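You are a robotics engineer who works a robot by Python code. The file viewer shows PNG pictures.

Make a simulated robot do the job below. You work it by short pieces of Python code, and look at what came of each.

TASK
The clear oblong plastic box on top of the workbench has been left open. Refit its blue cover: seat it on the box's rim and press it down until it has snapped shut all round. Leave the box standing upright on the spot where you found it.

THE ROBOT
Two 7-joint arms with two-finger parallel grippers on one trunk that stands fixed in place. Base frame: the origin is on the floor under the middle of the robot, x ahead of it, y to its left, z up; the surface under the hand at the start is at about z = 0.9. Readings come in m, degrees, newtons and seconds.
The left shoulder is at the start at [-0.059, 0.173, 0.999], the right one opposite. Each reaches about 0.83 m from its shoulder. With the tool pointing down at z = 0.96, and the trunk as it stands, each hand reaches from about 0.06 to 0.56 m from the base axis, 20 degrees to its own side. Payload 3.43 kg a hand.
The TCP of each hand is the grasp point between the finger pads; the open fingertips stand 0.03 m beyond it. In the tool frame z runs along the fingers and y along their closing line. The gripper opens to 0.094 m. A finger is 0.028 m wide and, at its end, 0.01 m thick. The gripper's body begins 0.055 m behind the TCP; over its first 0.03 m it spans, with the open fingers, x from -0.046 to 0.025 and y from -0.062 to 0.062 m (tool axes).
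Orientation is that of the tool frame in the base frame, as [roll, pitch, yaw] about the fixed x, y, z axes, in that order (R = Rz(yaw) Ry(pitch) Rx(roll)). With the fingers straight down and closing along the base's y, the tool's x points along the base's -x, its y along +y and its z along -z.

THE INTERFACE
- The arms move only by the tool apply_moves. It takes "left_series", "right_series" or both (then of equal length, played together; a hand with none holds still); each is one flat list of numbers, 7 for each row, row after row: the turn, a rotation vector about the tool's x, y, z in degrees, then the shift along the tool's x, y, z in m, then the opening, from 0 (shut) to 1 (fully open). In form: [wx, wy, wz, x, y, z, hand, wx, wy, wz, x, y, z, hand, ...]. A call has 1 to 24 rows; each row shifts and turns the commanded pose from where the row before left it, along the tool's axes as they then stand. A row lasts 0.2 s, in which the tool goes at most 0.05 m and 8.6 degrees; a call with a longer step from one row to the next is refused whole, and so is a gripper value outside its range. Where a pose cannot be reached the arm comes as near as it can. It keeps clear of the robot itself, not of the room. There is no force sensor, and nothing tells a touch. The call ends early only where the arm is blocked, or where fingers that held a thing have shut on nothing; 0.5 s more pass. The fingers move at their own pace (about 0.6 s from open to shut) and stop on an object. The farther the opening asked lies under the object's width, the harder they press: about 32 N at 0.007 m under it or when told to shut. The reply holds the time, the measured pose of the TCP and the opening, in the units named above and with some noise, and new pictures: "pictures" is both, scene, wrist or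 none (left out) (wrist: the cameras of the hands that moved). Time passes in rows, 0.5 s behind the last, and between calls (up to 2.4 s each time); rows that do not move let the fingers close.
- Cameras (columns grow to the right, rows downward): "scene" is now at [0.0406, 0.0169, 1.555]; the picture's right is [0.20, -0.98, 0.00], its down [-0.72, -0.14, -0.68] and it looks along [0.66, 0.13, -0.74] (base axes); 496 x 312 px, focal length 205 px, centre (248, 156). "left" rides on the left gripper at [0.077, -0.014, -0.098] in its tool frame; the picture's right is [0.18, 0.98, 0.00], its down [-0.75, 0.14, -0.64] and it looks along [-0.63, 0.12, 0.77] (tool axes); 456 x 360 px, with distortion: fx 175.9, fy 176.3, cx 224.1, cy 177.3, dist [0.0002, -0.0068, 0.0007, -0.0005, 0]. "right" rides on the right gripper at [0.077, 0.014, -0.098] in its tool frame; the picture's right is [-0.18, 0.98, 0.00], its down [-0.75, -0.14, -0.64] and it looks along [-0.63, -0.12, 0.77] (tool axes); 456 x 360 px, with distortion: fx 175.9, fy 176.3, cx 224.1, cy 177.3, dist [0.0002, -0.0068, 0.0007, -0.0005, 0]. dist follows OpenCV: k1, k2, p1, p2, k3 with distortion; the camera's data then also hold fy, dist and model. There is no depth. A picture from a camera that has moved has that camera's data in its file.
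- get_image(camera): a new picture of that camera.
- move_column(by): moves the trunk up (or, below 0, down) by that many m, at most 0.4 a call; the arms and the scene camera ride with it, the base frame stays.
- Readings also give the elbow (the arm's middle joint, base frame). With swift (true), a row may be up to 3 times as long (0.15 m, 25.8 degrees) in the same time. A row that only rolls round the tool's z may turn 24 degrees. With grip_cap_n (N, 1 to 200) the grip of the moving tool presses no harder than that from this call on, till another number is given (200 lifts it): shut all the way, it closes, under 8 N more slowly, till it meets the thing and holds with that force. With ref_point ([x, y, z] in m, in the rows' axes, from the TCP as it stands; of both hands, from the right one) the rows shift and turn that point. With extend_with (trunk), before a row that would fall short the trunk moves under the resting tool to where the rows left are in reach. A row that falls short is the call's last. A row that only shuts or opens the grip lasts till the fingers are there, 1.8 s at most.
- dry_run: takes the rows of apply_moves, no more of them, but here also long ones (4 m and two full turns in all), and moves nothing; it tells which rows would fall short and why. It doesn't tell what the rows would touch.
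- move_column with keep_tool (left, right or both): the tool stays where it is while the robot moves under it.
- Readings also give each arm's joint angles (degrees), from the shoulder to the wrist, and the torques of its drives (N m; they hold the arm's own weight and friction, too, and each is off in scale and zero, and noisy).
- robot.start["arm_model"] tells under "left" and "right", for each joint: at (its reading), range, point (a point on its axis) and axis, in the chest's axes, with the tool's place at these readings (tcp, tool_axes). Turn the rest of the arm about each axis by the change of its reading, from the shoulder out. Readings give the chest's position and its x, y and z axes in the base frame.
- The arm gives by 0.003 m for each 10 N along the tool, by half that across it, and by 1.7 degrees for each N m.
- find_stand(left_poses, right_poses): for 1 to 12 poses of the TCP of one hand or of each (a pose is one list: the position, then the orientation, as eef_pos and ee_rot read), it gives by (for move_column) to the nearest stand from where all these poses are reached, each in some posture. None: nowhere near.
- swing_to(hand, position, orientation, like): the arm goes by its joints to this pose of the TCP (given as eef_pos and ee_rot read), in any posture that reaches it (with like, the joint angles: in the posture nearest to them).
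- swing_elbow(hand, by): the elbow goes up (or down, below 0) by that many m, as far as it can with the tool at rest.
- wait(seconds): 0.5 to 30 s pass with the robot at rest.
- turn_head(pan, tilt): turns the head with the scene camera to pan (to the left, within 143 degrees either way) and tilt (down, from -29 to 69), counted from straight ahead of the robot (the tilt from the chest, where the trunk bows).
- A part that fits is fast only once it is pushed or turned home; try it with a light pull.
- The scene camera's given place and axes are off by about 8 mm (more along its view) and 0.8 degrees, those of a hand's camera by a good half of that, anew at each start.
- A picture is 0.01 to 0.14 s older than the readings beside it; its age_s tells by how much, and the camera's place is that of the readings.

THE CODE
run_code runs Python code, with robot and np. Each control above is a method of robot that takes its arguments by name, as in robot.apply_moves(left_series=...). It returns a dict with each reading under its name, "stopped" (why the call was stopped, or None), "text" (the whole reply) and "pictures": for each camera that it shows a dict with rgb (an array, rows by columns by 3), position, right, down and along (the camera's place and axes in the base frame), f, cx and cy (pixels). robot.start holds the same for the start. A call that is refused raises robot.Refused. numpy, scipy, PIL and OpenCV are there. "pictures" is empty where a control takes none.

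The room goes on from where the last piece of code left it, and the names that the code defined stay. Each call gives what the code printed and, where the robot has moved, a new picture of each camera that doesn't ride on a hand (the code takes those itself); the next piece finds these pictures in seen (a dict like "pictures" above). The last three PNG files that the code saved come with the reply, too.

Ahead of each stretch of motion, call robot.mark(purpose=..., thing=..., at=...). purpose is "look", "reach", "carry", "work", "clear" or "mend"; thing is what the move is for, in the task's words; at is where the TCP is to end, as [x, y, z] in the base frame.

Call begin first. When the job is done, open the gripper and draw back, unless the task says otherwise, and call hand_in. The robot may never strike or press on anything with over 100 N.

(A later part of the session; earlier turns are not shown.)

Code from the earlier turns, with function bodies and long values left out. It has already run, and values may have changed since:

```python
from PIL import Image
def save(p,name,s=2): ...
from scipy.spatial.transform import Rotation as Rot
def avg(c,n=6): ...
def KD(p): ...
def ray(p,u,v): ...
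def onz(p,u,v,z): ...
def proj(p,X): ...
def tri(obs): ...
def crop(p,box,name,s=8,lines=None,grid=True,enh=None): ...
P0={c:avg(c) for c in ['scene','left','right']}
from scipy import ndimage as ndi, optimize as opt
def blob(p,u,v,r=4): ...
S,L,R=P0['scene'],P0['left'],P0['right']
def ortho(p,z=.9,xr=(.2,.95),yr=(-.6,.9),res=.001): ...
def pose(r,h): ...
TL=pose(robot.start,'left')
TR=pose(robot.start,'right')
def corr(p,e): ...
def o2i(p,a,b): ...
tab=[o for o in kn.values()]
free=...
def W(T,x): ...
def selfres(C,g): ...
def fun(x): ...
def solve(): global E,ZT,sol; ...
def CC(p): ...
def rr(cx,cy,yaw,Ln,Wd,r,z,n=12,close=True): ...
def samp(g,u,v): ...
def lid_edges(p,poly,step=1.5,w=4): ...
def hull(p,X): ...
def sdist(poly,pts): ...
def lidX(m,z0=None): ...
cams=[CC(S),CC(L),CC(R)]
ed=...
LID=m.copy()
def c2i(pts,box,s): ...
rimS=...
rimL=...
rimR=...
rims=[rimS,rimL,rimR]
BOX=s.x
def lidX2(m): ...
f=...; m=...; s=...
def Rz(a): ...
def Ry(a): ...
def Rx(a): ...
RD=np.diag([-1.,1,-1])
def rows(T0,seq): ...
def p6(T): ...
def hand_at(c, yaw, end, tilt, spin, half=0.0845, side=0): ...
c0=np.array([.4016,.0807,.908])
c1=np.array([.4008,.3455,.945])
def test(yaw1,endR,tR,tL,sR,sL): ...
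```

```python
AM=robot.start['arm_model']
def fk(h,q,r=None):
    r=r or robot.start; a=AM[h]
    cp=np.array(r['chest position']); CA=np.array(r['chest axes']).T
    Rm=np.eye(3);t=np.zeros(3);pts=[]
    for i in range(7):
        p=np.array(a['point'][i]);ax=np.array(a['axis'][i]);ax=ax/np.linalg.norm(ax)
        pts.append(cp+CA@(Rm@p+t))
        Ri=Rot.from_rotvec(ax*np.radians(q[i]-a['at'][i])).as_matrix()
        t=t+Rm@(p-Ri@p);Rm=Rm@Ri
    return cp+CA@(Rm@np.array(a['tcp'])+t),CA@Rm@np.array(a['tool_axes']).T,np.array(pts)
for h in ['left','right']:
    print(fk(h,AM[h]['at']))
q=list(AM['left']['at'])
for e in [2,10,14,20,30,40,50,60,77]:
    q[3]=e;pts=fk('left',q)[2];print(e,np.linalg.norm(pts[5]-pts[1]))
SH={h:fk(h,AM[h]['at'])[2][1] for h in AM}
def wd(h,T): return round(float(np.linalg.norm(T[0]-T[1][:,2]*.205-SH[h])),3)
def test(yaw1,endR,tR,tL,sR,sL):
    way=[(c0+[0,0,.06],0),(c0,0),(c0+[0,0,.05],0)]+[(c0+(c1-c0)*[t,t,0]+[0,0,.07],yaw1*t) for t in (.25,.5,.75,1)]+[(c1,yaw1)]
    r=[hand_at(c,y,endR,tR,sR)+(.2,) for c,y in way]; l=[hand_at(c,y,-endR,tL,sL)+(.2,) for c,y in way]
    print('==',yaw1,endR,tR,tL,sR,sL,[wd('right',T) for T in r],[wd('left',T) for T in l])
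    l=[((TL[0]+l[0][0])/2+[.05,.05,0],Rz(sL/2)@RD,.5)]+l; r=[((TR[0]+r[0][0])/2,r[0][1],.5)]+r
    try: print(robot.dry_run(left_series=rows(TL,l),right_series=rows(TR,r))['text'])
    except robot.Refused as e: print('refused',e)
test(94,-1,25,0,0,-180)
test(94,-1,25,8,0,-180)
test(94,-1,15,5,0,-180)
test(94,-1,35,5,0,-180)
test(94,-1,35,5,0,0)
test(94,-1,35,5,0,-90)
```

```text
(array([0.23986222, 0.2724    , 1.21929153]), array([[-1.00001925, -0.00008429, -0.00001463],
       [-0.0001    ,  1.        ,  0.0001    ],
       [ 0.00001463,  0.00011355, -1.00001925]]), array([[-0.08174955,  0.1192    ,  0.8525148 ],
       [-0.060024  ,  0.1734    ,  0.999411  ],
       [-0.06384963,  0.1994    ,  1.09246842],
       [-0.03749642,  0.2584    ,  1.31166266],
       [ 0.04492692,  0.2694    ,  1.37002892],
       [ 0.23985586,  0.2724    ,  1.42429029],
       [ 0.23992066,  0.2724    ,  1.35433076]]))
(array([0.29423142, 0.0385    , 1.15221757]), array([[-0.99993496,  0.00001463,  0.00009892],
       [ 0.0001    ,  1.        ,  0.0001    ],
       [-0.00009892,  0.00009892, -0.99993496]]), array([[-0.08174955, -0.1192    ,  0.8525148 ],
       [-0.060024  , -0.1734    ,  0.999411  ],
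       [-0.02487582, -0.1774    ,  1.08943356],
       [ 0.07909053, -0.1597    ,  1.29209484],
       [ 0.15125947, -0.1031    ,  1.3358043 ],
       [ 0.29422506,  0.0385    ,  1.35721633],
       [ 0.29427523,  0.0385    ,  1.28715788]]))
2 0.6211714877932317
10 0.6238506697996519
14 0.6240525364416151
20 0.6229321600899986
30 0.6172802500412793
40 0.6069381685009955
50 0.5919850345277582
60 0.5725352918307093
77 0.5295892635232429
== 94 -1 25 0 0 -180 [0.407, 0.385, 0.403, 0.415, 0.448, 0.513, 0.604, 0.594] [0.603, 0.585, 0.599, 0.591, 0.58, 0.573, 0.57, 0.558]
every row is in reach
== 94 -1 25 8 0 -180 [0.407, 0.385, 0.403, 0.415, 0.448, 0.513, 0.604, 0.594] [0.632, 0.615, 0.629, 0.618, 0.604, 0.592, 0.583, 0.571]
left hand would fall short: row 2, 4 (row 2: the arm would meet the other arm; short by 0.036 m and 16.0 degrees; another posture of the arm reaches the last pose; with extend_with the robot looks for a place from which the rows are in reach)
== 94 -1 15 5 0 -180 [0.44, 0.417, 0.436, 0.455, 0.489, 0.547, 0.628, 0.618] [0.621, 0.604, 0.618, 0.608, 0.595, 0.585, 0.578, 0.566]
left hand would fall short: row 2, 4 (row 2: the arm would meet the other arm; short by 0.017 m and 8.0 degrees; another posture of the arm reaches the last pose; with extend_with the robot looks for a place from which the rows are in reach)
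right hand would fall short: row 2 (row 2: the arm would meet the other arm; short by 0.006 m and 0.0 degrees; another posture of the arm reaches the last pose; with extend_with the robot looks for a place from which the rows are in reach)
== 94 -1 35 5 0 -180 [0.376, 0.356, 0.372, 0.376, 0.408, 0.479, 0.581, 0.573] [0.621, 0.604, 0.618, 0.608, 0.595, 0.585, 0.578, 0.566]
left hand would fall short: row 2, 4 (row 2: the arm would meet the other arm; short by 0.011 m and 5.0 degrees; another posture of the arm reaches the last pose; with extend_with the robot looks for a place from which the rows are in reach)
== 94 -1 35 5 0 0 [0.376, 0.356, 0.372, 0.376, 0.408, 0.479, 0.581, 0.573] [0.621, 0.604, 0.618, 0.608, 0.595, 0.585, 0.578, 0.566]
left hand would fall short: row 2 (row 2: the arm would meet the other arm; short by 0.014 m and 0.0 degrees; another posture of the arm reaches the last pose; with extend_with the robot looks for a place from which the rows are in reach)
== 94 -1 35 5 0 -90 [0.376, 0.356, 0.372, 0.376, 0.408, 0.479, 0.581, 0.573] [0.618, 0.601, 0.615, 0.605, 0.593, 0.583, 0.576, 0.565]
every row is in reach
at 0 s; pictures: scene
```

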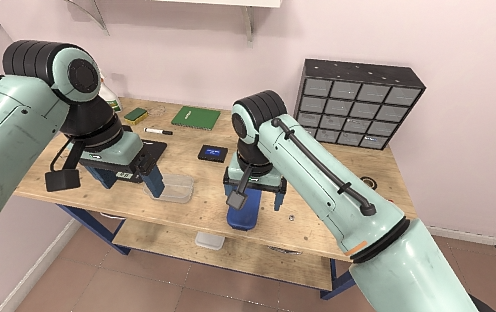

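```python
from scipy.spatial.transform import Slerp
HALF=.0848
def RH(c,yaw,gap=0,tilt=20):
    Q=Ry(-tilt)@RD
    q=np.array([-(HALF+gap),0,0])-Q@np.array([-.0131,0,.03])
    return np.array(c)+Rz(yaw)@q, Rz(yaw)@Q
def LH(c,yaw,gap=0,tilt=4,side=22):
    Q=Ry(tilt)@Rx(-side)@Rz(-90)@RD
    q=np.array([HALF+gap,0,0])-Q@np.array([0,-.0103,.027])
    return np.array(c)+Rz(yaw)@q, Rz(yaw)@Q
def ease(n):
    t=np.arange(1,n+1)/n; return .35*t+.65*(.5-.5*np.cos(np.pi*t))
def seg(A,B,n,g0,g1,mid=None):
    sl=Slerp([0,1],Rot.from_matrix([A[1],B[1]])); out=[]
    M=(A[0]+B[0])/2 if mid is None else np.array(mid)
    for s in ease(n):
        s=min(s,1.); out.append(((1-s)**2*A[0]+2*s*(1-s)*M+s*s*B[0],sl(s).as_matrix(),g0+(g1-g0)*s))
    return out
c0=np.array([.4016,.081,.912]); c1=np.array([.4008,.3455,.947])
GR=.17
hl=LH(c0+[0,0,.04],0,.014); hr=RH(c0+[0,0,.04],0,.014)
print(hl,hr,wd('left',hl),wd('right',RH(c1+[0,0,.03],94,0,28)))
sl=seg(TL,hl,16,1,0,mid=[.46,.2,1.13]); sr=seg(TR,hr,16,1,GR,mid=[.27,.05,1.03])
print(robot.dry_run(left_series=rows(TL,sl),right_series=rows(TR,sr))['text'])
way=[(c0,0,.008,20),(c0,0,-.002,20),(c0+[0,0,.04],0,-.002,20)]+[(c0+(c1-c0)*[t,t,0]+[0,0,.07],94*t,-.002,20+8*t) for t in (.25,.5,.75,1)]+[(c1,94,-.002,28)]
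l=sl+[LH(c,y,g)+(0,) for c,y,g,t in way]; r=sr+[RH(c,y,g,t)+(GR,) for c,y,g,t in way]
print(robot.dry_run(left_series=rows(TL,l),right_series=rows(TR,r))['text'])
for dy in [.015,.03,.045]:
    r2=[(p+[0,dy*min(1,(i+1)/16)*(i<20),0],Q,g) for i,(p,Q,g) in enumerate(r)]
    print(dy,robot.dry_run(left_series=rows(TL,l),right_series=rows(TR,r2))['text'])
a=np.array(rows(TL,sl)).reshape(-1,7);print(np.linalg.norm(a[:,:3],axis=1).max(),np.linalg.norm(a[:,3:6],axis=1).max())
```

```text
(array([0.51242119, 0.09111438, 0.97625449]), array([[-0.02613123,  0.99756405, -0.06467708],
       [ 0.92718385,  0.        , -0.37460659],
       [-0.37369407, -0.06975647, -0.92492528]])) (array([0.28022942, 0.081     , 0.97571031]), array([[-0.93969262,  0.        ,  0.34202014],
       [ 0.        ,  1.        ,  0.        ],
       [-0.34202014,  0.        , -0.93969262]])) 0.609 0.596
every row is in reach
every row is in reach
0.015 every row is in reach
0.03 every row is in reach
0.045 every row is in reach
7.786517132215343 0.03520048014912394
at 0 s; pictures: scene
```

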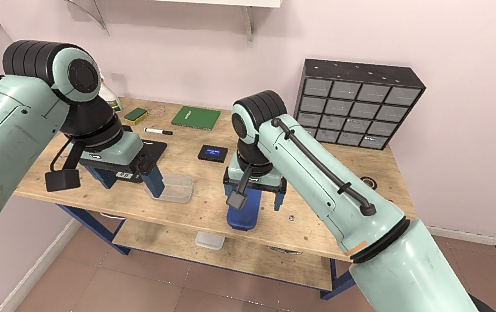

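```python
CUR={'left':TL,'right':TR}
LOG=[]
def go(l=None,r=None):
    kw={}
    if l: kw['left_series']=rows(CUR['left'],l)
    if r: kw['right_series']=rows(CUR['right'],r)
    o=robot.apply_moves(**kw)
    if l: CUR['left']=l[-1][:2]
    if r: CUR['right']=r[-1][:2]
    LOG.append(o); rep(o); return o
def rep(o):
    print('stopped',o['stopped'],'t',o['time_s'],'chest',o['chest position'])
    for h in CUR:
        T=pose(o,h)
        print(h,T[0],'err mm',np.round((T[0]-CUR[h][0])*1000,1),'deg',np.round(np.degrees(Rot.from_matrix(T[1]@CUR[h][1].T).as_rotvec()),2),'open',o[h+'_opening'],'\n   q',o[h+'_joint angles'],'tq',o[h+'_joint torques'])
def shots(n=5):
    P={}
    for c in ['scene','left','right']:
        P[c]=avg(c,n); P[c]['cam']=c
    return P
robot.mark(purpose='reach',thing='blue cover',at=[float(v) for v in RH(c0,0)[0]])
o=go(sl,sr)
P1=shots()
for c,n in zip(P1,'abc'): save(P1[c],n+'.png',3)
```

```text
stopped None t 4.0 chest [-0.0896, -0.0001, 1.0039]
left [0.5128 0.0903 0.9774] err mm [ 0.4 -0.8  1.1] deg [0.14 0.08 0.15] open 0.0002 
   q [2.8, 52.7, 39.1, 37.6, -29.9, 91.4, -71.4] tq [-7.14, -17.67, 3.91, -3.24, 0.39, 0.01, 0.0]
right [0.2813 0.0787 0.9762] err mm [ 1.1 -2.3  0.5] deg [ 0.   0.1 -0.2] open 0.0152 
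   q [-60.0, 21.9, -9.7, 111.8, -41.1, 50.4, 74.0] tq [-4.09, -9.24, 1.87, -5.31, -0.18, 0.01, 0.14]
at 4 s; pictures: scene, a.png, b.png, c.png
```

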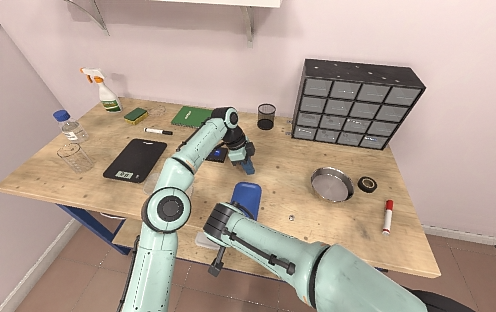

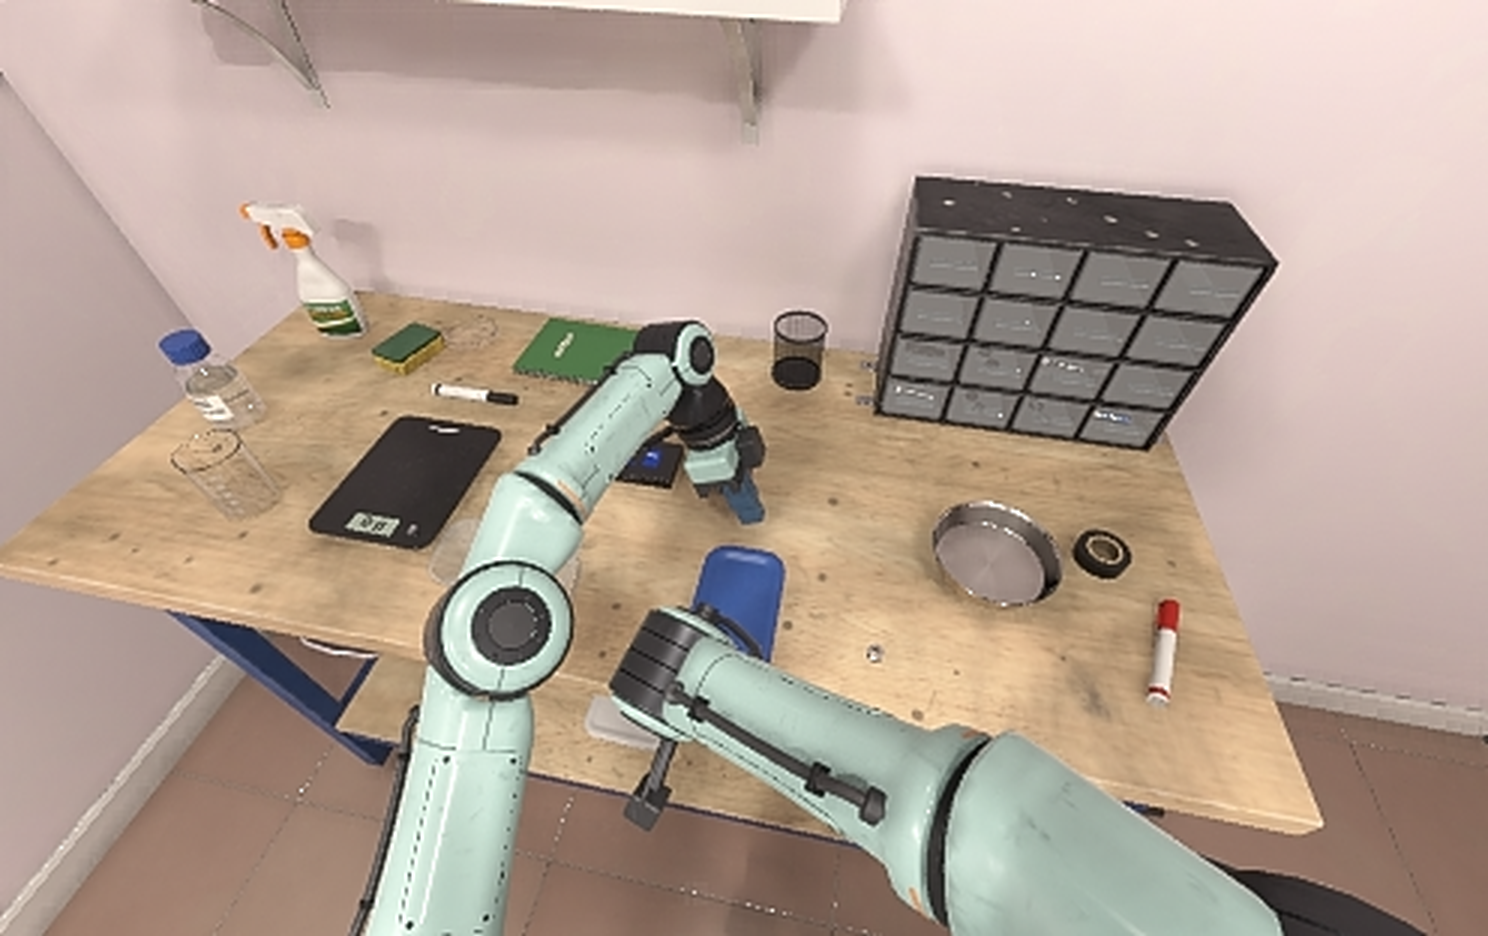

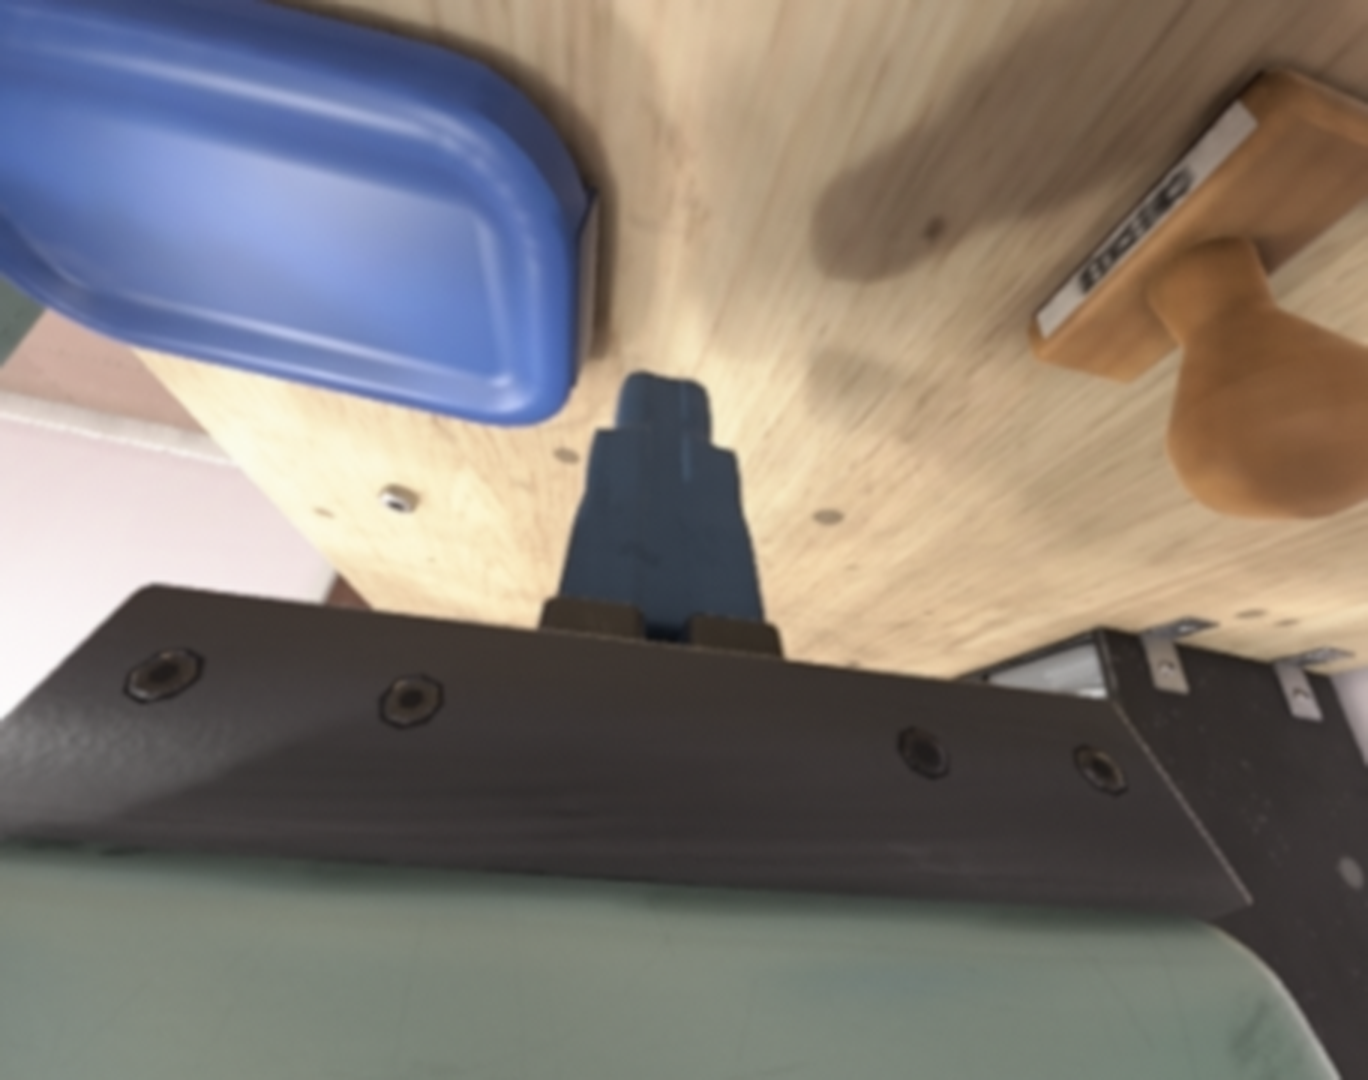

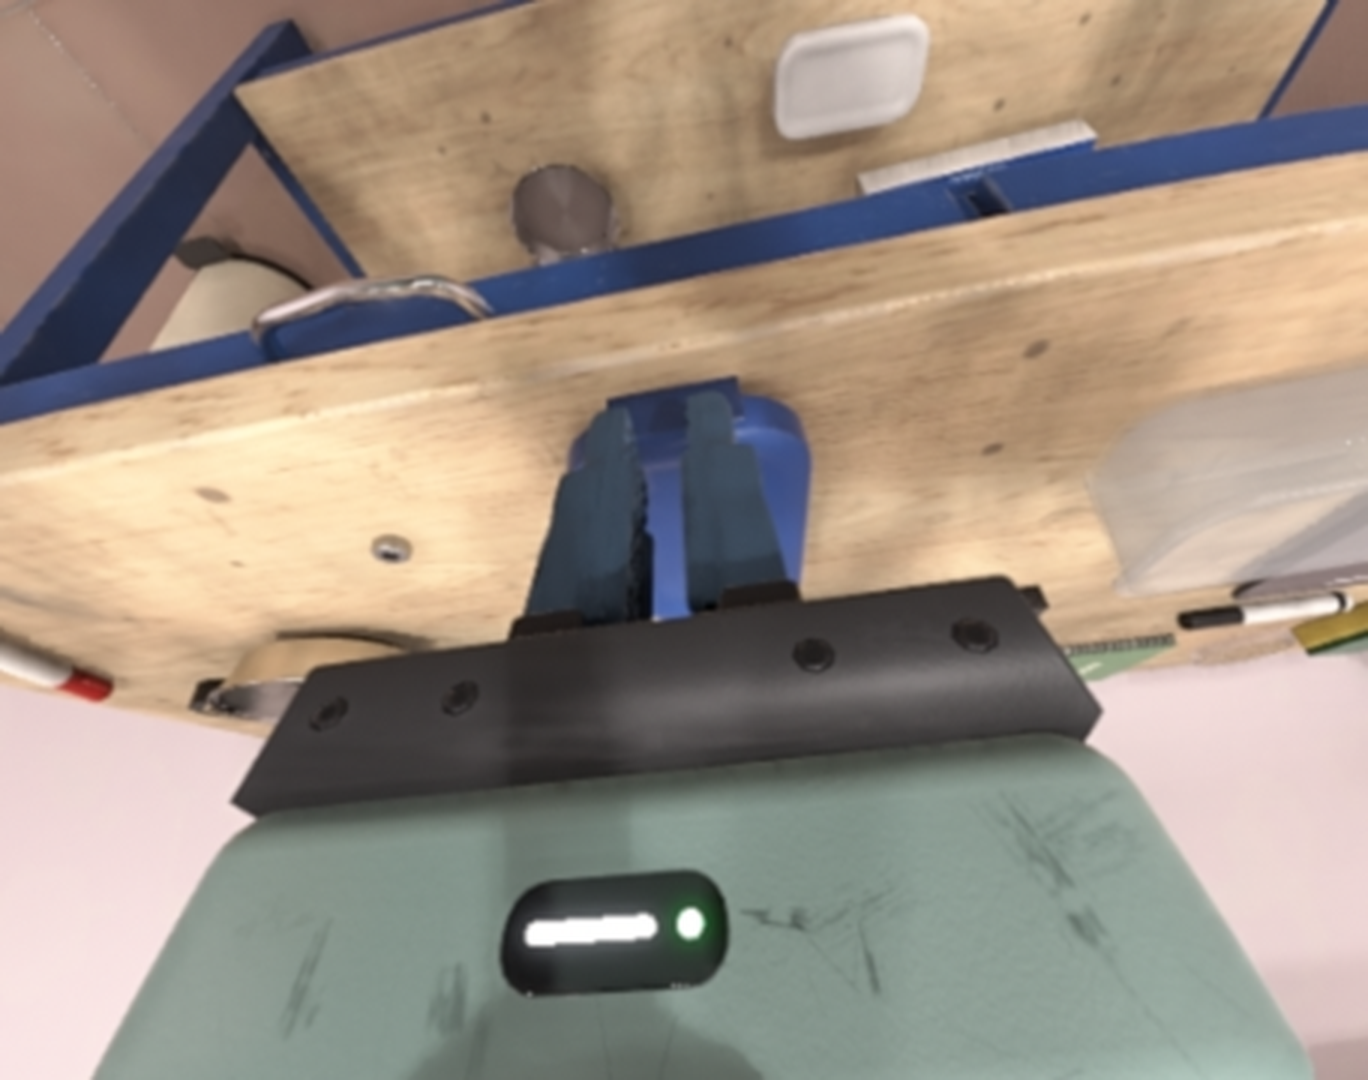

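```python
S1,L1,R1=P1['scene'],P1['left'],P1['right']
def ob(p,u,v,r): return (p,)+blob(p,u,v,r)
tab[0].append(ob(R1,331,149.5,5)); tab[1].append(ob(R1,345,116,6))
tab[4]+= [ob(R1,70.5,165,7),ob(L1,107.7,171,4)]
tab[7].append(ob(L1,311.5,76.7,5)); tab[9].append(ob(R1,79,188,3))
tab.append([ob(R,215,168,3),ob(L1,188.7,151.7,5),ob(S1,273.6,192,2)])
tab.append([ob(R,222.6,200.8,3),ob(L1,276,172,7),ob(S1,277.3,166.6,2)])
free[0]+=[(L1,132.7,166.2),(R1,130.3,182.7)]
solve()
crop(L1,(120,10,260,160),'a.png',7)
crop(R1,(175,110,285,210),'b.png',10)
crop(R1,(340,105,456,215),'c.png',9,lines=[],enh=(5,99))
```

```text
[[ 5.3  6.7 22.9]
 [ 3.2  4.3 17.5]
 [ 1.5  4.6 -2.1]] [[ 0.45  1.13 -0.2 ]
 [-0.25 -0.03 -0.1 ]
 [ 0.04  0.55  0.32]] 0.9008188908652073 0.0005568208302859581 [ 0.0222  0.0406  0.0223 -0.0625  0.0215  0.0489 -0.0534  0.0133  0.0293  0.0096]
[0.0016 0.0018 0.0012 0.0026 0.0024 0.0018 0.0002 0.0005 0.0006 0.0014 0.0011 0.0015 0.0004 0.0005 0.0006 0.0012 0.0016 0.0015]
[ 0.7  0.8  1.4  0.6  1.4 -0.2  0.6  0.9  1.7 -0.5 -0.1 -0.2  0.3  0.9 -0.2  0.1  1.2  0.7  0.1  2.9  0.5  1.9  1.   0.7 -0.5 -0.5 -0.2 -0.4 -0.2 -0.3  0.1
 -0.1  0.1 -0.1  0.3  0.  -0.2  0.   0.2  0.6 -0.   1.1 -0.2 -1.2  0.4 -1.3  0.4  0.5 -0.1  0.1  0.  -0.3 -0.3 -0.2 -0.1  0.1  0.3 -0.  -0.2 -0.1  0.6 -0.3
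 -0.1 -0.4  0.6 -0.   0.5 -0.2 -0.9 -0.5 -0.2  0.6 -0.4  0.4  0.9 -1.4 -1.4 -0.4  0.7  0.3 -0.4 -0.1 -0.2 -0.1  0.7  0.5  0.5  0.2 -0.7  0.2 -0.5 -0.   0.8
  0.2 -1.1  0.2 -0.6  0.4  0.4 -0.2 -0.7  0.5  0.5 -0.4 -0.4 -1.  -0.4  0.2  0.6  0.3 -0.6 -0.4  0.1 -0.7 -0.6 -0.3 -0.5 -0.2 -0.2 -0.1 -0.2 -0.1 -0.1 -0.2
 -0.5  0.1  0.1 -0.1  0.1  0.3  0.1  0.2  0.5  0.3  0.3  0.3 -0.7 -0.2 -0.1 -0.1  0.2 -0.4  0.5  0.2  0.5 -0.5  0.3 -0.   1.1  0.8  0.3 -0.9  0.   0.   0.2
 -0.  -0.1 -0.6 -0.4  0.2  0.   0.1  0.   0.1 -0.   0.  -0.   0. ]
at 4 s; pictures: a.png, b.png, c.png
```

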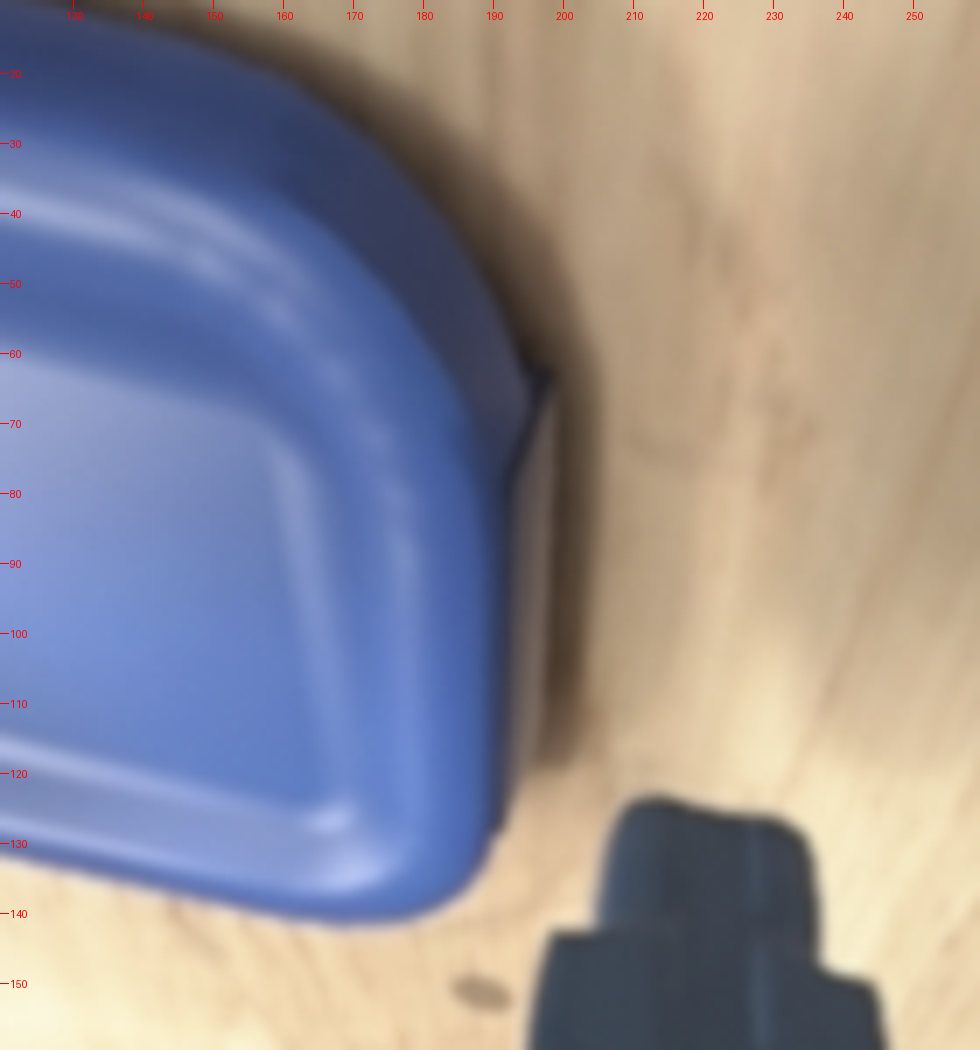

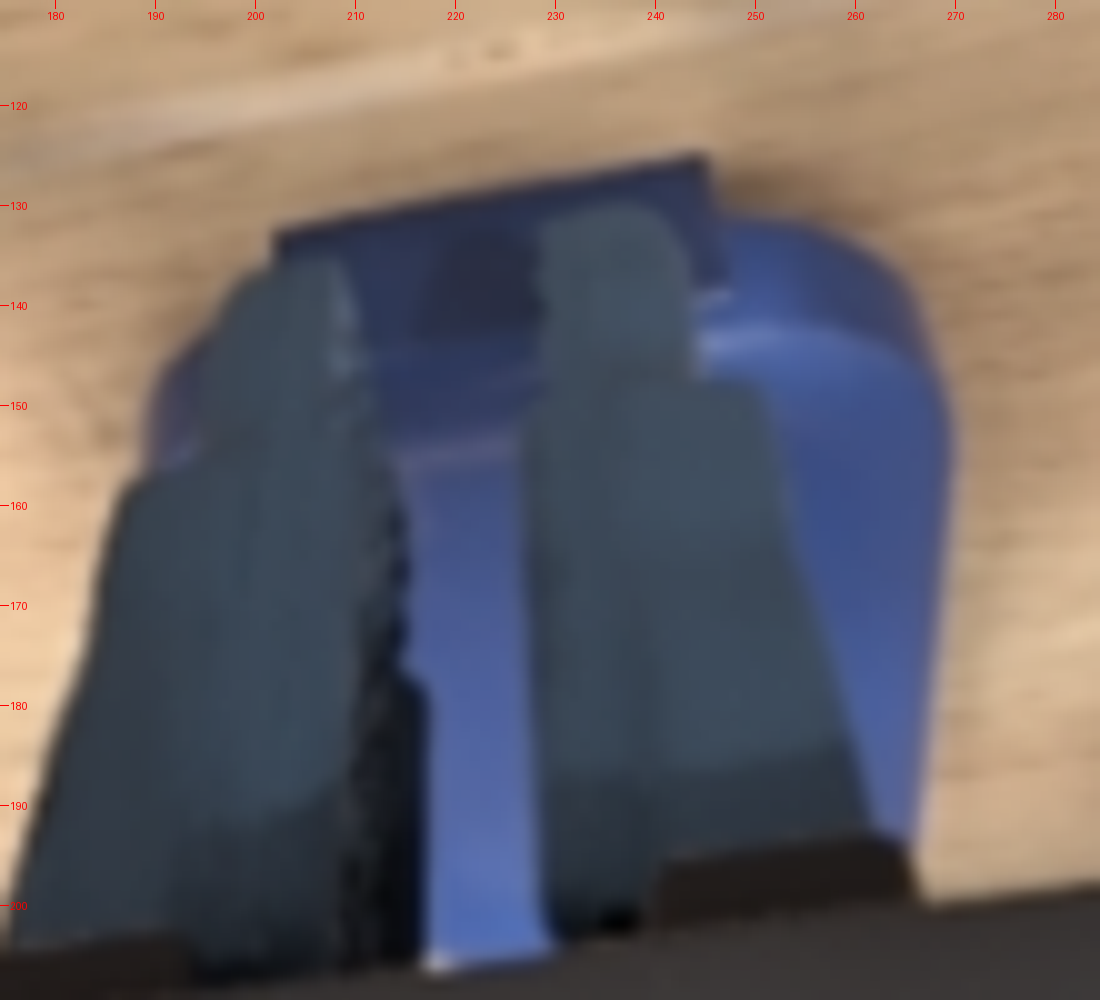

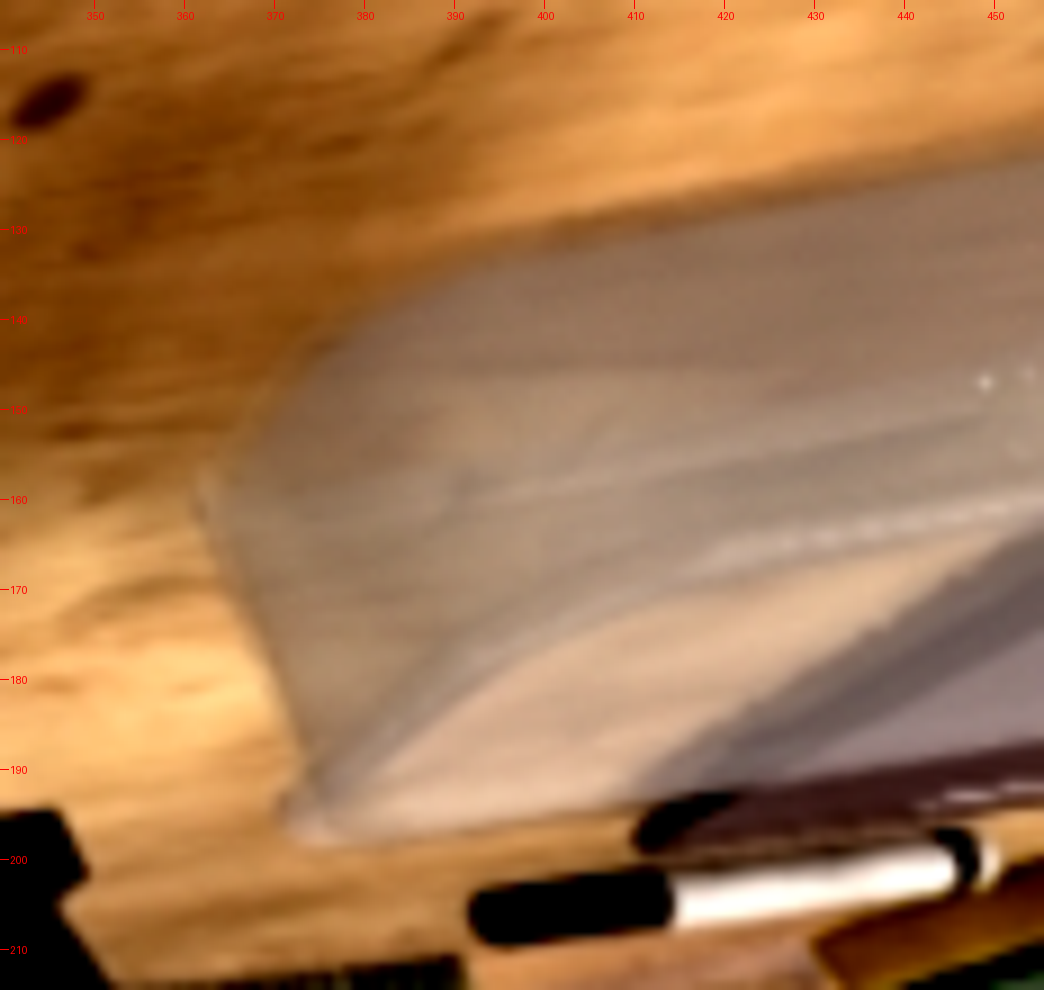

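```python
cams=[CC(S),CC(L),CC(R)]; cs1,cl1,cr1=CC(S1),CC(L1),CC(R1)
print(tri([(cams[0],246.2,230.5),(cams[1],115.5,89.8),(cams[2],232,95.5),(cr1,201.5,132.5)]))
print(tri([(cams[0],231.7,228.2),(cams[1],139,94),(cams[2],258.3,90),(cr1,245.6,124.3)]))
def onx(p,u,v,x):
    d=ray(p,u,v);o=p['position'];return o+d*(x-o[0])/d[0]
def ony(p,u,v,y):
    d=ray(p,u,v);o=p['position'];return o+d*(y-o[1])/d[1]
eL=np.r_[c2i([(20,848),(150,882),(260,912),(340,924),(420,912),(470,885)],(120,10),7),c2i([(160,38),(270,78),(360,138),(430,205),(480,280)],(120,10),7),np.array([(150,346),(250,371),(60,313),(20,285)])/3-.33]
eR=np.r_[c2i([(760,218),(820,228),(880,262),(920,320),(945,390),(953,450),(945,560),(932,680),(920,800),(145,440),(160,385)],(175,110),10)]
eS=lid_edges(cs1,hull(cs1,lidX2(m))); eS=eS[eS[:,1]<200]
allc=cams+[cl1,cr1,cs1]; alle=ed+[eL,eR,eS]; wt=[.5,.5,.5,1.5,1.5,.5]
f=lambda m:np.concatenate([w*sdist(hull(p,lidX2(m)),e) for p,e,w in zip(allc,alle,wt)]+[[m[8]*30,m[9]*100]])
s=opt.least_squares(f,m,x_scale=.01,loss='soft_l1',f_scale=.4); m=s.x; LID=m.copy()
print(np.round(m,4),np.std(s.fun)); print(np.round(sdist(hull(cl1,lidX2(m)),eL),1),np.round(sdist(hull(cr1,lidX2(m)),eR),1))
print('far flap',onz(cl1,199.3,62.5,.9),ony(cl1,199.3,62.5,.105),ony(cl1,192.5,80,.105),ony(cl1,191.5,128,.058))
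print('near flap top',onx(cr1,248,139,.3145))
f=lambda b:np.concatenate([sdist(proj(p,rr(*b)),e) for p,e in zip(cams,rims)])
s=opt.least_squares(f,BOX,x_scale=.01); BOX=s.x
print(np.round(BOX,4),np.degrees(BOX[2]),np.std(s.fun))
ln=[(rr(*m[:6],m[6]),(255,0,0)),(rr(*m[:6],m[7]-.002),(0,255,0)),(rr(*BOX),(255,0,0))]
crop(cl1,(0,0,280,200),'a.png',5,lines=ln[:2])
crop(cr1,(175,100,456,215),'b.png',5,lines=ln)
# finger shapes in the tool frame
o=robot.get_image(camera='left'); print(o.keys())
T=pose(LOG[-1],'left')
for u,v in [(208,124),(204.5,140),(198,142.5),(235,131),(236.5,146),(244,150),(222,125)]:
    d=T[1].T@ray(cl1,u,v);o_=T[1].T@(cl1['position']-T[0]); print((u,v),np.round(o_+d*(.013-o_[0])/d[0],4))
```

```text
(array([0.31601546, 0.05685464, 0.90230408]), [array([0.52, 0.2 ]), array([ 0.02, -0.1 ]), array([ 0.45, -0.19]), array([0.84, 0.47])])
(array([0.31551332, 0.1050978 , 0.90198702]), [array([ 0.05, -0.17]), array([ 0.19, -0.16]), array([-0.04, -0.2 ]), array([-0.21,  0.26])])
[ 0.4005  0.0801 -0.0081  0.1692  0.096   0.0304  0.9107  0.9267  0.0047  0.    ] 0.19062617366564263
[-1.  -0.4  0.3  0.1 -0.2 -0.  -0.1 -0.2 -0.1  0.3  0.1  0.   0.7  0.3 -0.6] [ 0.   0.3 -0.1 -0.5  0.1 -0.2  0.1 -0.  -0.  -0.2 -0.3]
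far flap [0.484896   0.10256716 0.9       ] [0.48564917 0.105      0.90416563] [0.48554508 0.105      0.92533358] [0.48514401 0.058      0.9239706 ]
near flap top [0.3145     0.10490765 0.92364555]
[0.4003 0.3439 1.6375 0.1571 0.0851 0.0251 0.9566] 93.82162301814364 0.37124162458744986
dict_keys(['stopped', 'text', 'taken', 'pictures'])
(208, 124) [ 0.013  -0.0092  0.0274]
(204.5, 140) [ 0.013  -0.0096  0.005 ]
(198, 142.5) [ 0.013  -0.0129  0.001 ]
(235, 131) [0.013  0.0093 0.024 ]
(236.5, 146) [0.013  0.0093 0.0043]
(244, 150) [0.013  0.0135 0.0011]
(222, 125) [0.013  0.0004 0.0299]
at 4 s; pictures: a.png, b.png
```

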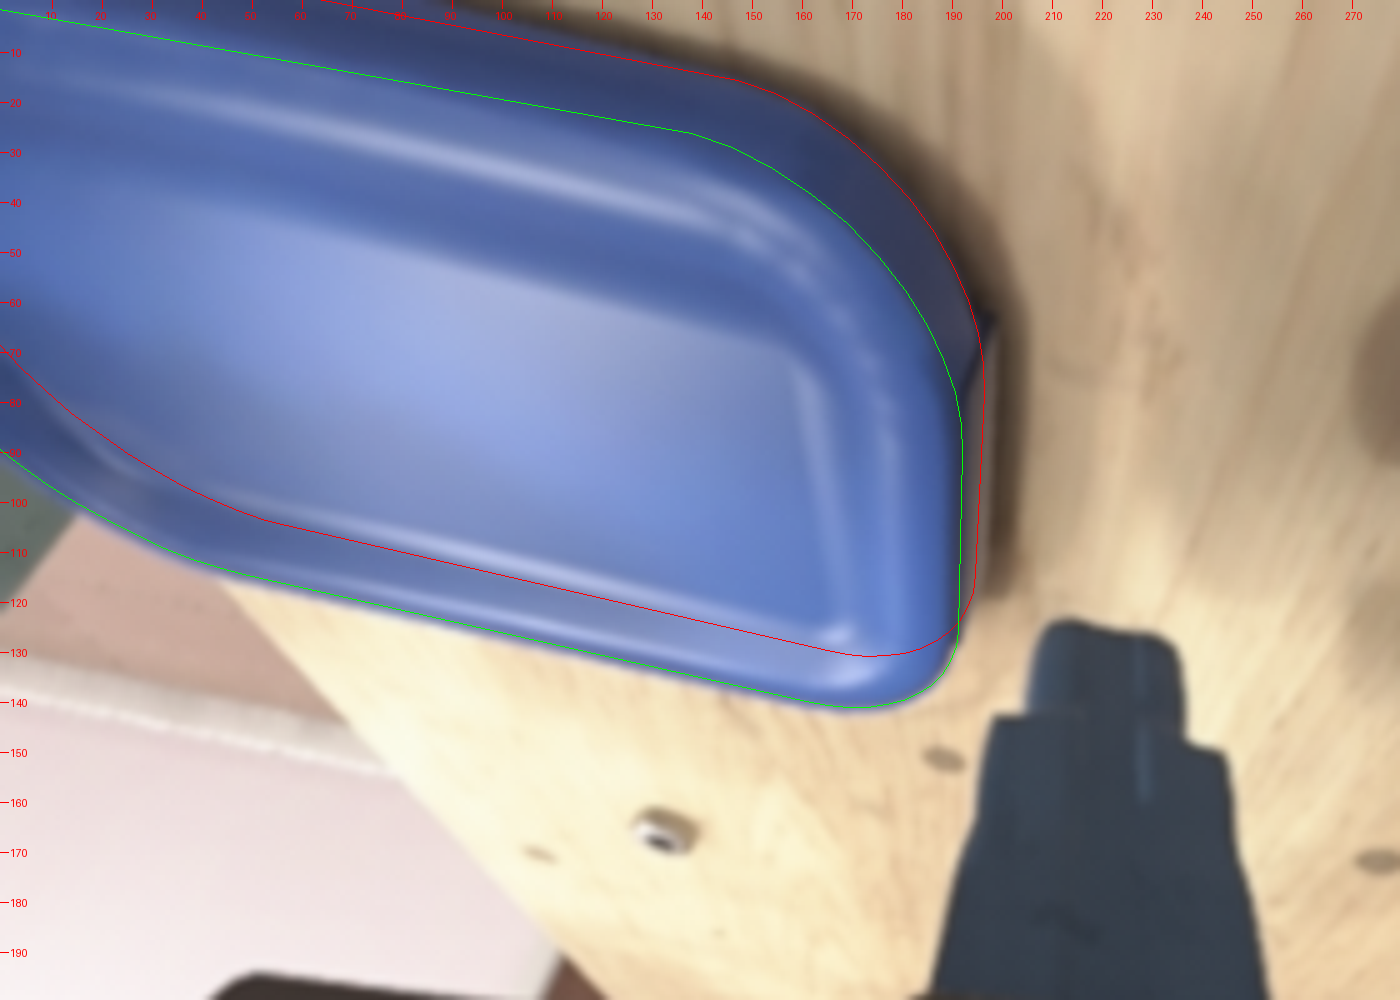

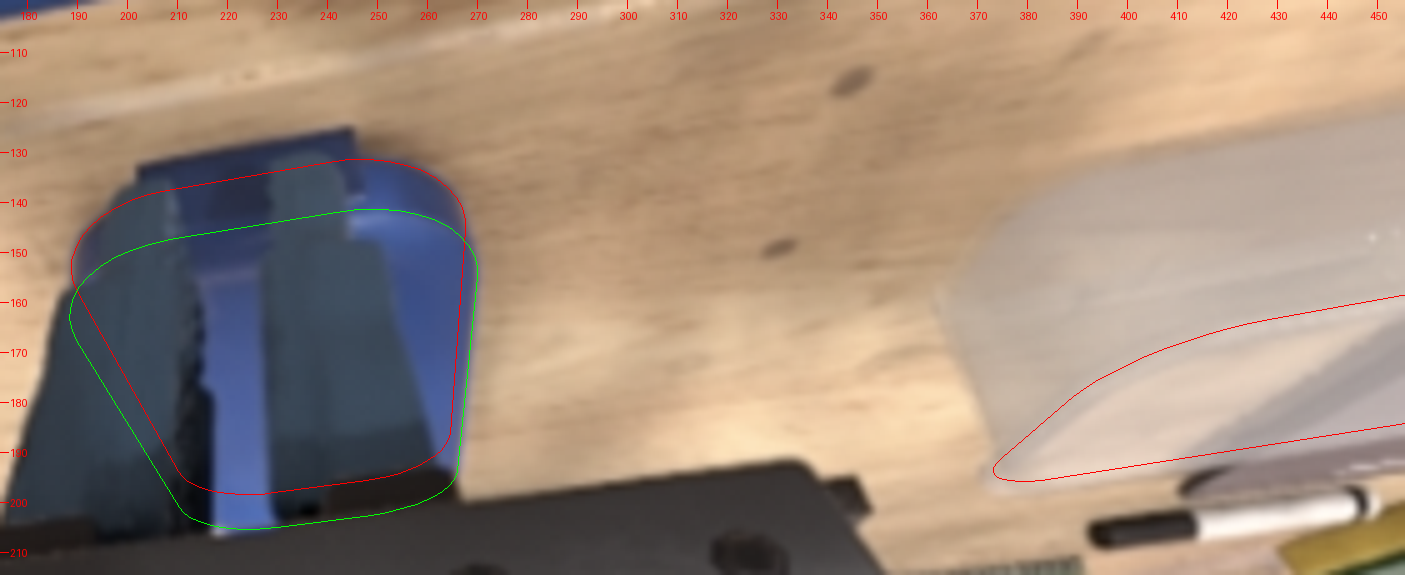

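```python
def camM(p):
    M=np.stack([p['right'],p['down'],p['along']],1);U,_,Vt=np.linalg.svd(M);return U@Vt
MNT={}
for h,T in [('left',TL),('right',TR)]:
    MNT[h]=(T[1].T@(P0[h]['position']-T[0]),T[1].T@camM(P0[h])); print(MNT[h][0])
def tcp_from(p):
    t,M=MNT[p['cam']]; Q=camM(p)@M.T; return p['position']-Q@t,Q
for h in CUR:
    T=tcp_from(P1[h]); print(h,np.round((T[0]-CUR[h][0])*1000,1))
    CUR[h]=((T[0]+pose(LOG[-1],h)[0])/2*.75+.25*CUR[h][0],CUR[h][1])
HALF=.085
c0=np.array([.4005,.0802,.916]); y0=-.3
way=[(.034,.013),(.022,.011),(.010,.009),(.003,.007),(0,.004),(0,.0015),(0,-.0005),(0,-.002),(0,-.002)]
robot.mark(purpose='reach',thing='blue cover',at=[float(v) for v in RH(c0,y0)[0]])
o=go([LH(c0+[0,0,z],y0,g)+(0,) for z,g in way],[RH(c0+[0,0,z],y0,g)+(GR,) for z,g in way])
P2=shots()
for h in CUR: print(h,np.round((tcp_from(P2[h])[0]-CUR[h][0])*1000,1))
ln=[(rr(*m[:6],m[6]),(255,0,0)),(rr(*m[:6],m[7]-.002),(0,255,0))]
crop(CC(P2['left']),(0,0,456,260),'a.png',3,lines=ln)
crop(CC(P2['right']),(100,80,456,260),'b.png',4,lines=ln)
```

```text
[ 0.0767751  -0.01433402 -0.0968    ]
[ 0.078       0.01396823 -0.09637577]
left [ 1.2 -0.7  0.9]
right [ 1.6 -1.1  0.4]
stopped None t 5.9 chest [-0.0897, -0.0001, 1.0039]
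left [0.497  0.0905 0.9406] err mm [1.4 0.7 0.3] deg [ 0.15 -0.19  0.06] open 0.0002 
   q [10.0, 49.6, 42.7, 54.1, -31.2, 81.3, -68.5] tq [-6.46, -17.69, 5.69, -1.96, 0.82, 0.55, 0.06]
right [0.293  0.0805 0.9404] err mm [-1.9 -0.3  0.7] deg [0.  0.2 0.2] open 0.0152 
   q [-58.0, 26.1, -11.1, 112.8, -43.4, 44.6, 75.7] tq [-3.53, -10.53, 1.21, -6.22, -0.56, -0.14, 0.12]
left [ 0.5 -1.8 -1.6]
right [-0.2  0.  -0.3]
at 6 s; pictures: scene, a.png, b.png
```

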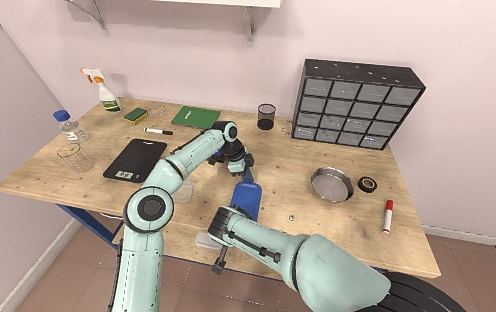

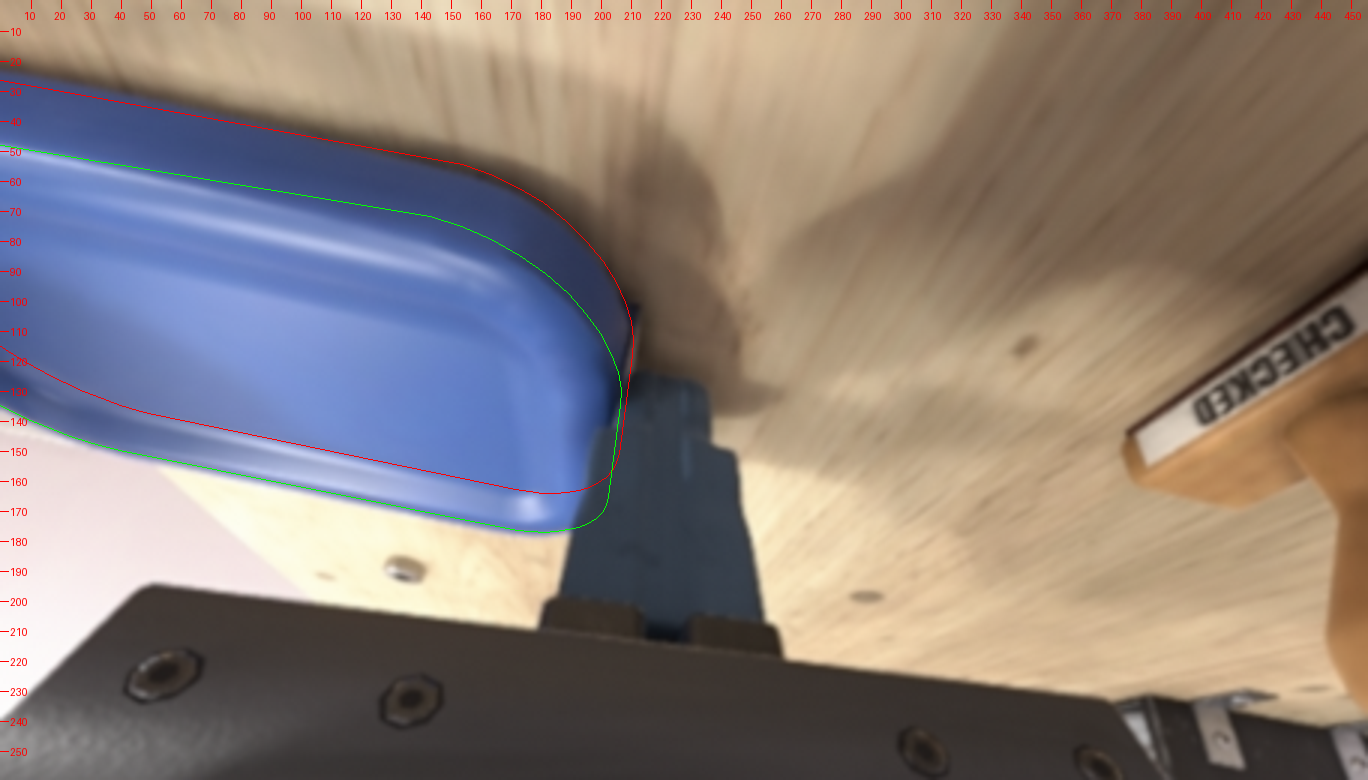

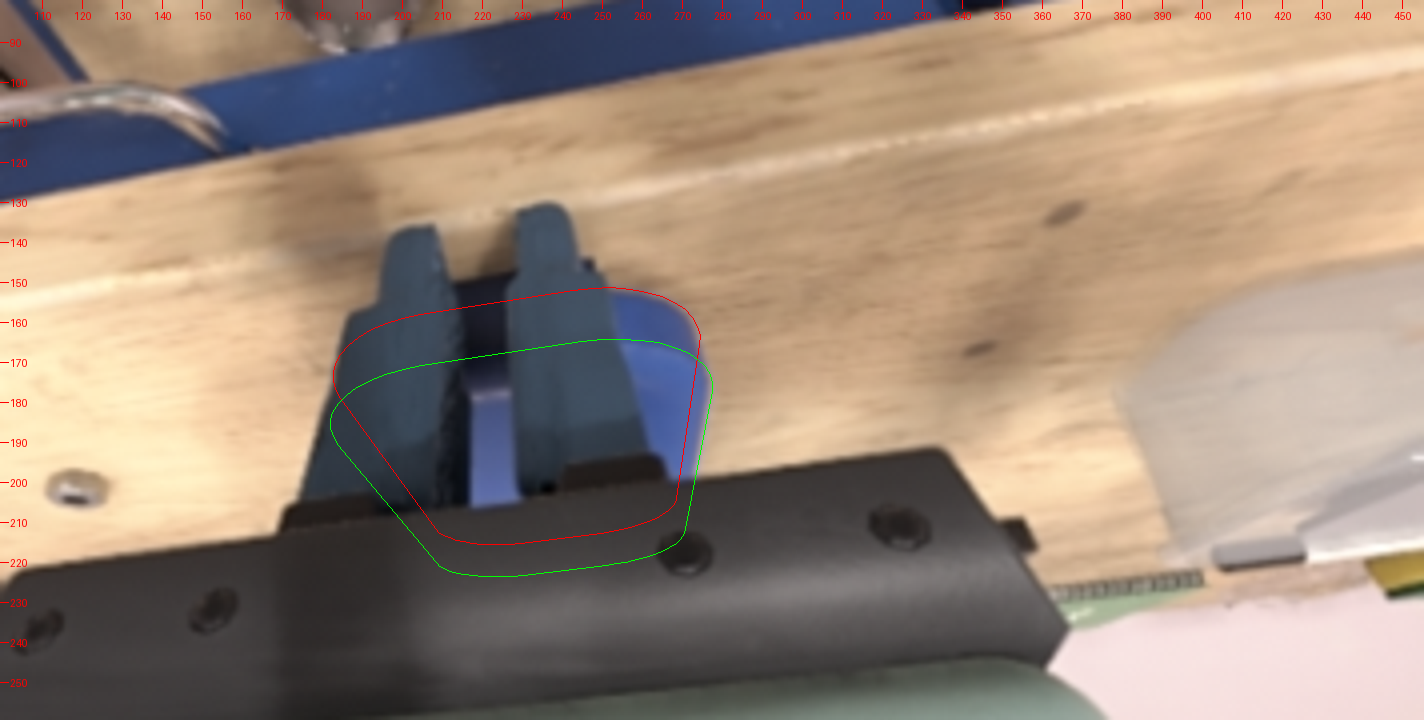

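```python
def axes(h,q,r):
    a=AM[h];CA=np.array(r['chest axes']).T;Rm=np.eye(3);out=[]
    for i in range(7):
        ax=np.array(a['axis'][i]);ax=ax/np.linalg.norm(ax);out.append(CA@Rm@ax)
        Rm=Rm@Rot.from_rotvec(ax*np.radians(q[i]-a['at'][i])).as_matrix()
    return np.array(out)
def jac(h,r):
    q=r[h+'_joint angles'];p,Q,pts=fk(h,q,r);ax=axes(h,q,r)
    J=lambda X,n=7:np.array([np.cross(ax[i],X-pts[i])*(i<n) for i in range(7)])
    G=np.stack([J(pts[3],3)[:,2],J(pts[5],4)[:,2],J(p)[:,2]],1)
    return J(p+Q[:,2]*.027),G
FREE=[robot.start,LOG[0]]
def force(r):
    out={}
    for h in ['left','right']:
        w=np.array([.3,.3,.3,.4,2,2,1])
        A=np.concatenate([jac(h,f)[1]*w[:,None] for f in FREE]);b=np.concatenate([np.array(f[h+'_joint torques'])*w for f in FREE])
        g=np.linalg.lstsq(A,b,rcond=None)[0]
        off=np.mean([np.array(f[h+'_joint torques'])-jac(h,f)[1]@g for f in FREE],0)
        J,G=jac(h,r);d=np.array(r[h+'_joint torques'])-G@g-off
        F=np.linalg.lstsq(J*w[:,None],d*w,rcond=None)[0]; out[h]=F
        print(h,'pushes with',np.round(F,1),'resid',np.round(d-J@F,2))
    return out
for r_ in FREE+[LOG[-1]]: force(r_)
print(LOG[-1]['text'])
```

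```text
left pushes with [ 0.1 -0.1  0.1] resid [ 0.08 -0.22  0.13  0.15 -0.   -0.01  0.  ]
right pushes with [-0.2  0.2 -0.4] resid [ 0.04  0.08 -0.08 -0.09  0.    0.    0.01]
left pushes with [-0.1  0.1 -0.2] resid [-0.12  0.12 -0.12 -0.17  0.    0.   -0.  ]
right pushes with [ 0.2 -0.1  0.4] resid [-0.   -0.09  0.06  0.11 -0.01 -0.   -0.01]
left pushes with [-3.1 -0.4  0.8] resid [ 0.85 -0.29  0.24  0.43  0.02 -0.02  0.06]
right pushes with [ 2.9 -0.   0.7] resid [ 0.35 -0.03  0.14 -0.15  0.02  0.   -0.03]
time_s: 5.9
left_eef_pos: [0.497, 0.0905, 0.9406]
left_ee_rot: [-175.9, 21.8, 91.3]
left_opening: 0.0002
left_joint angles: [10.0, 49.6, 42.7, 54.1, -31.2, 81.3, -68.5]
left_joint torques: [-6.46, -17.69, 5.69, -1.96, 0.82, 0.55, 0.06]
left_elbow: [0.226, 0.2569, 1.1302]
right_eef_pos: [0.293, 0.0805, 0.9404]
right_ee_rot: [-180.0, 19.8, 179.9]
right_opening: 0.0152
right_joint angles: [-58.0, 26.1, -11.1, 112.8, -43.4, 44.6, 75.7]
right_joint torques: [-3.53, -10.53, 1.21, -6.22, -0.56, -0.14, 0.12]
right_elbow: [0.0821, -0.1326, 1.2889]
left joints allow a turn about the tool's z of: [110.0, -260.0]
right joints allow a turn about the tool's z of: [130.0, -260.0]
trunk travel left (down, up): [-0.276, 0.059]
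chest position: [-0.0897, -0.0001, 1.0039]
chest axes: [[0.9892, 0.0, -0.1462], [0.0, 1.0, 0.0001], [0.1462, -0.0001, 0.9892]]
head pan, tilt: [11.3, 47.5]
at 6 s; pictures: none, as the robot has not moved
```

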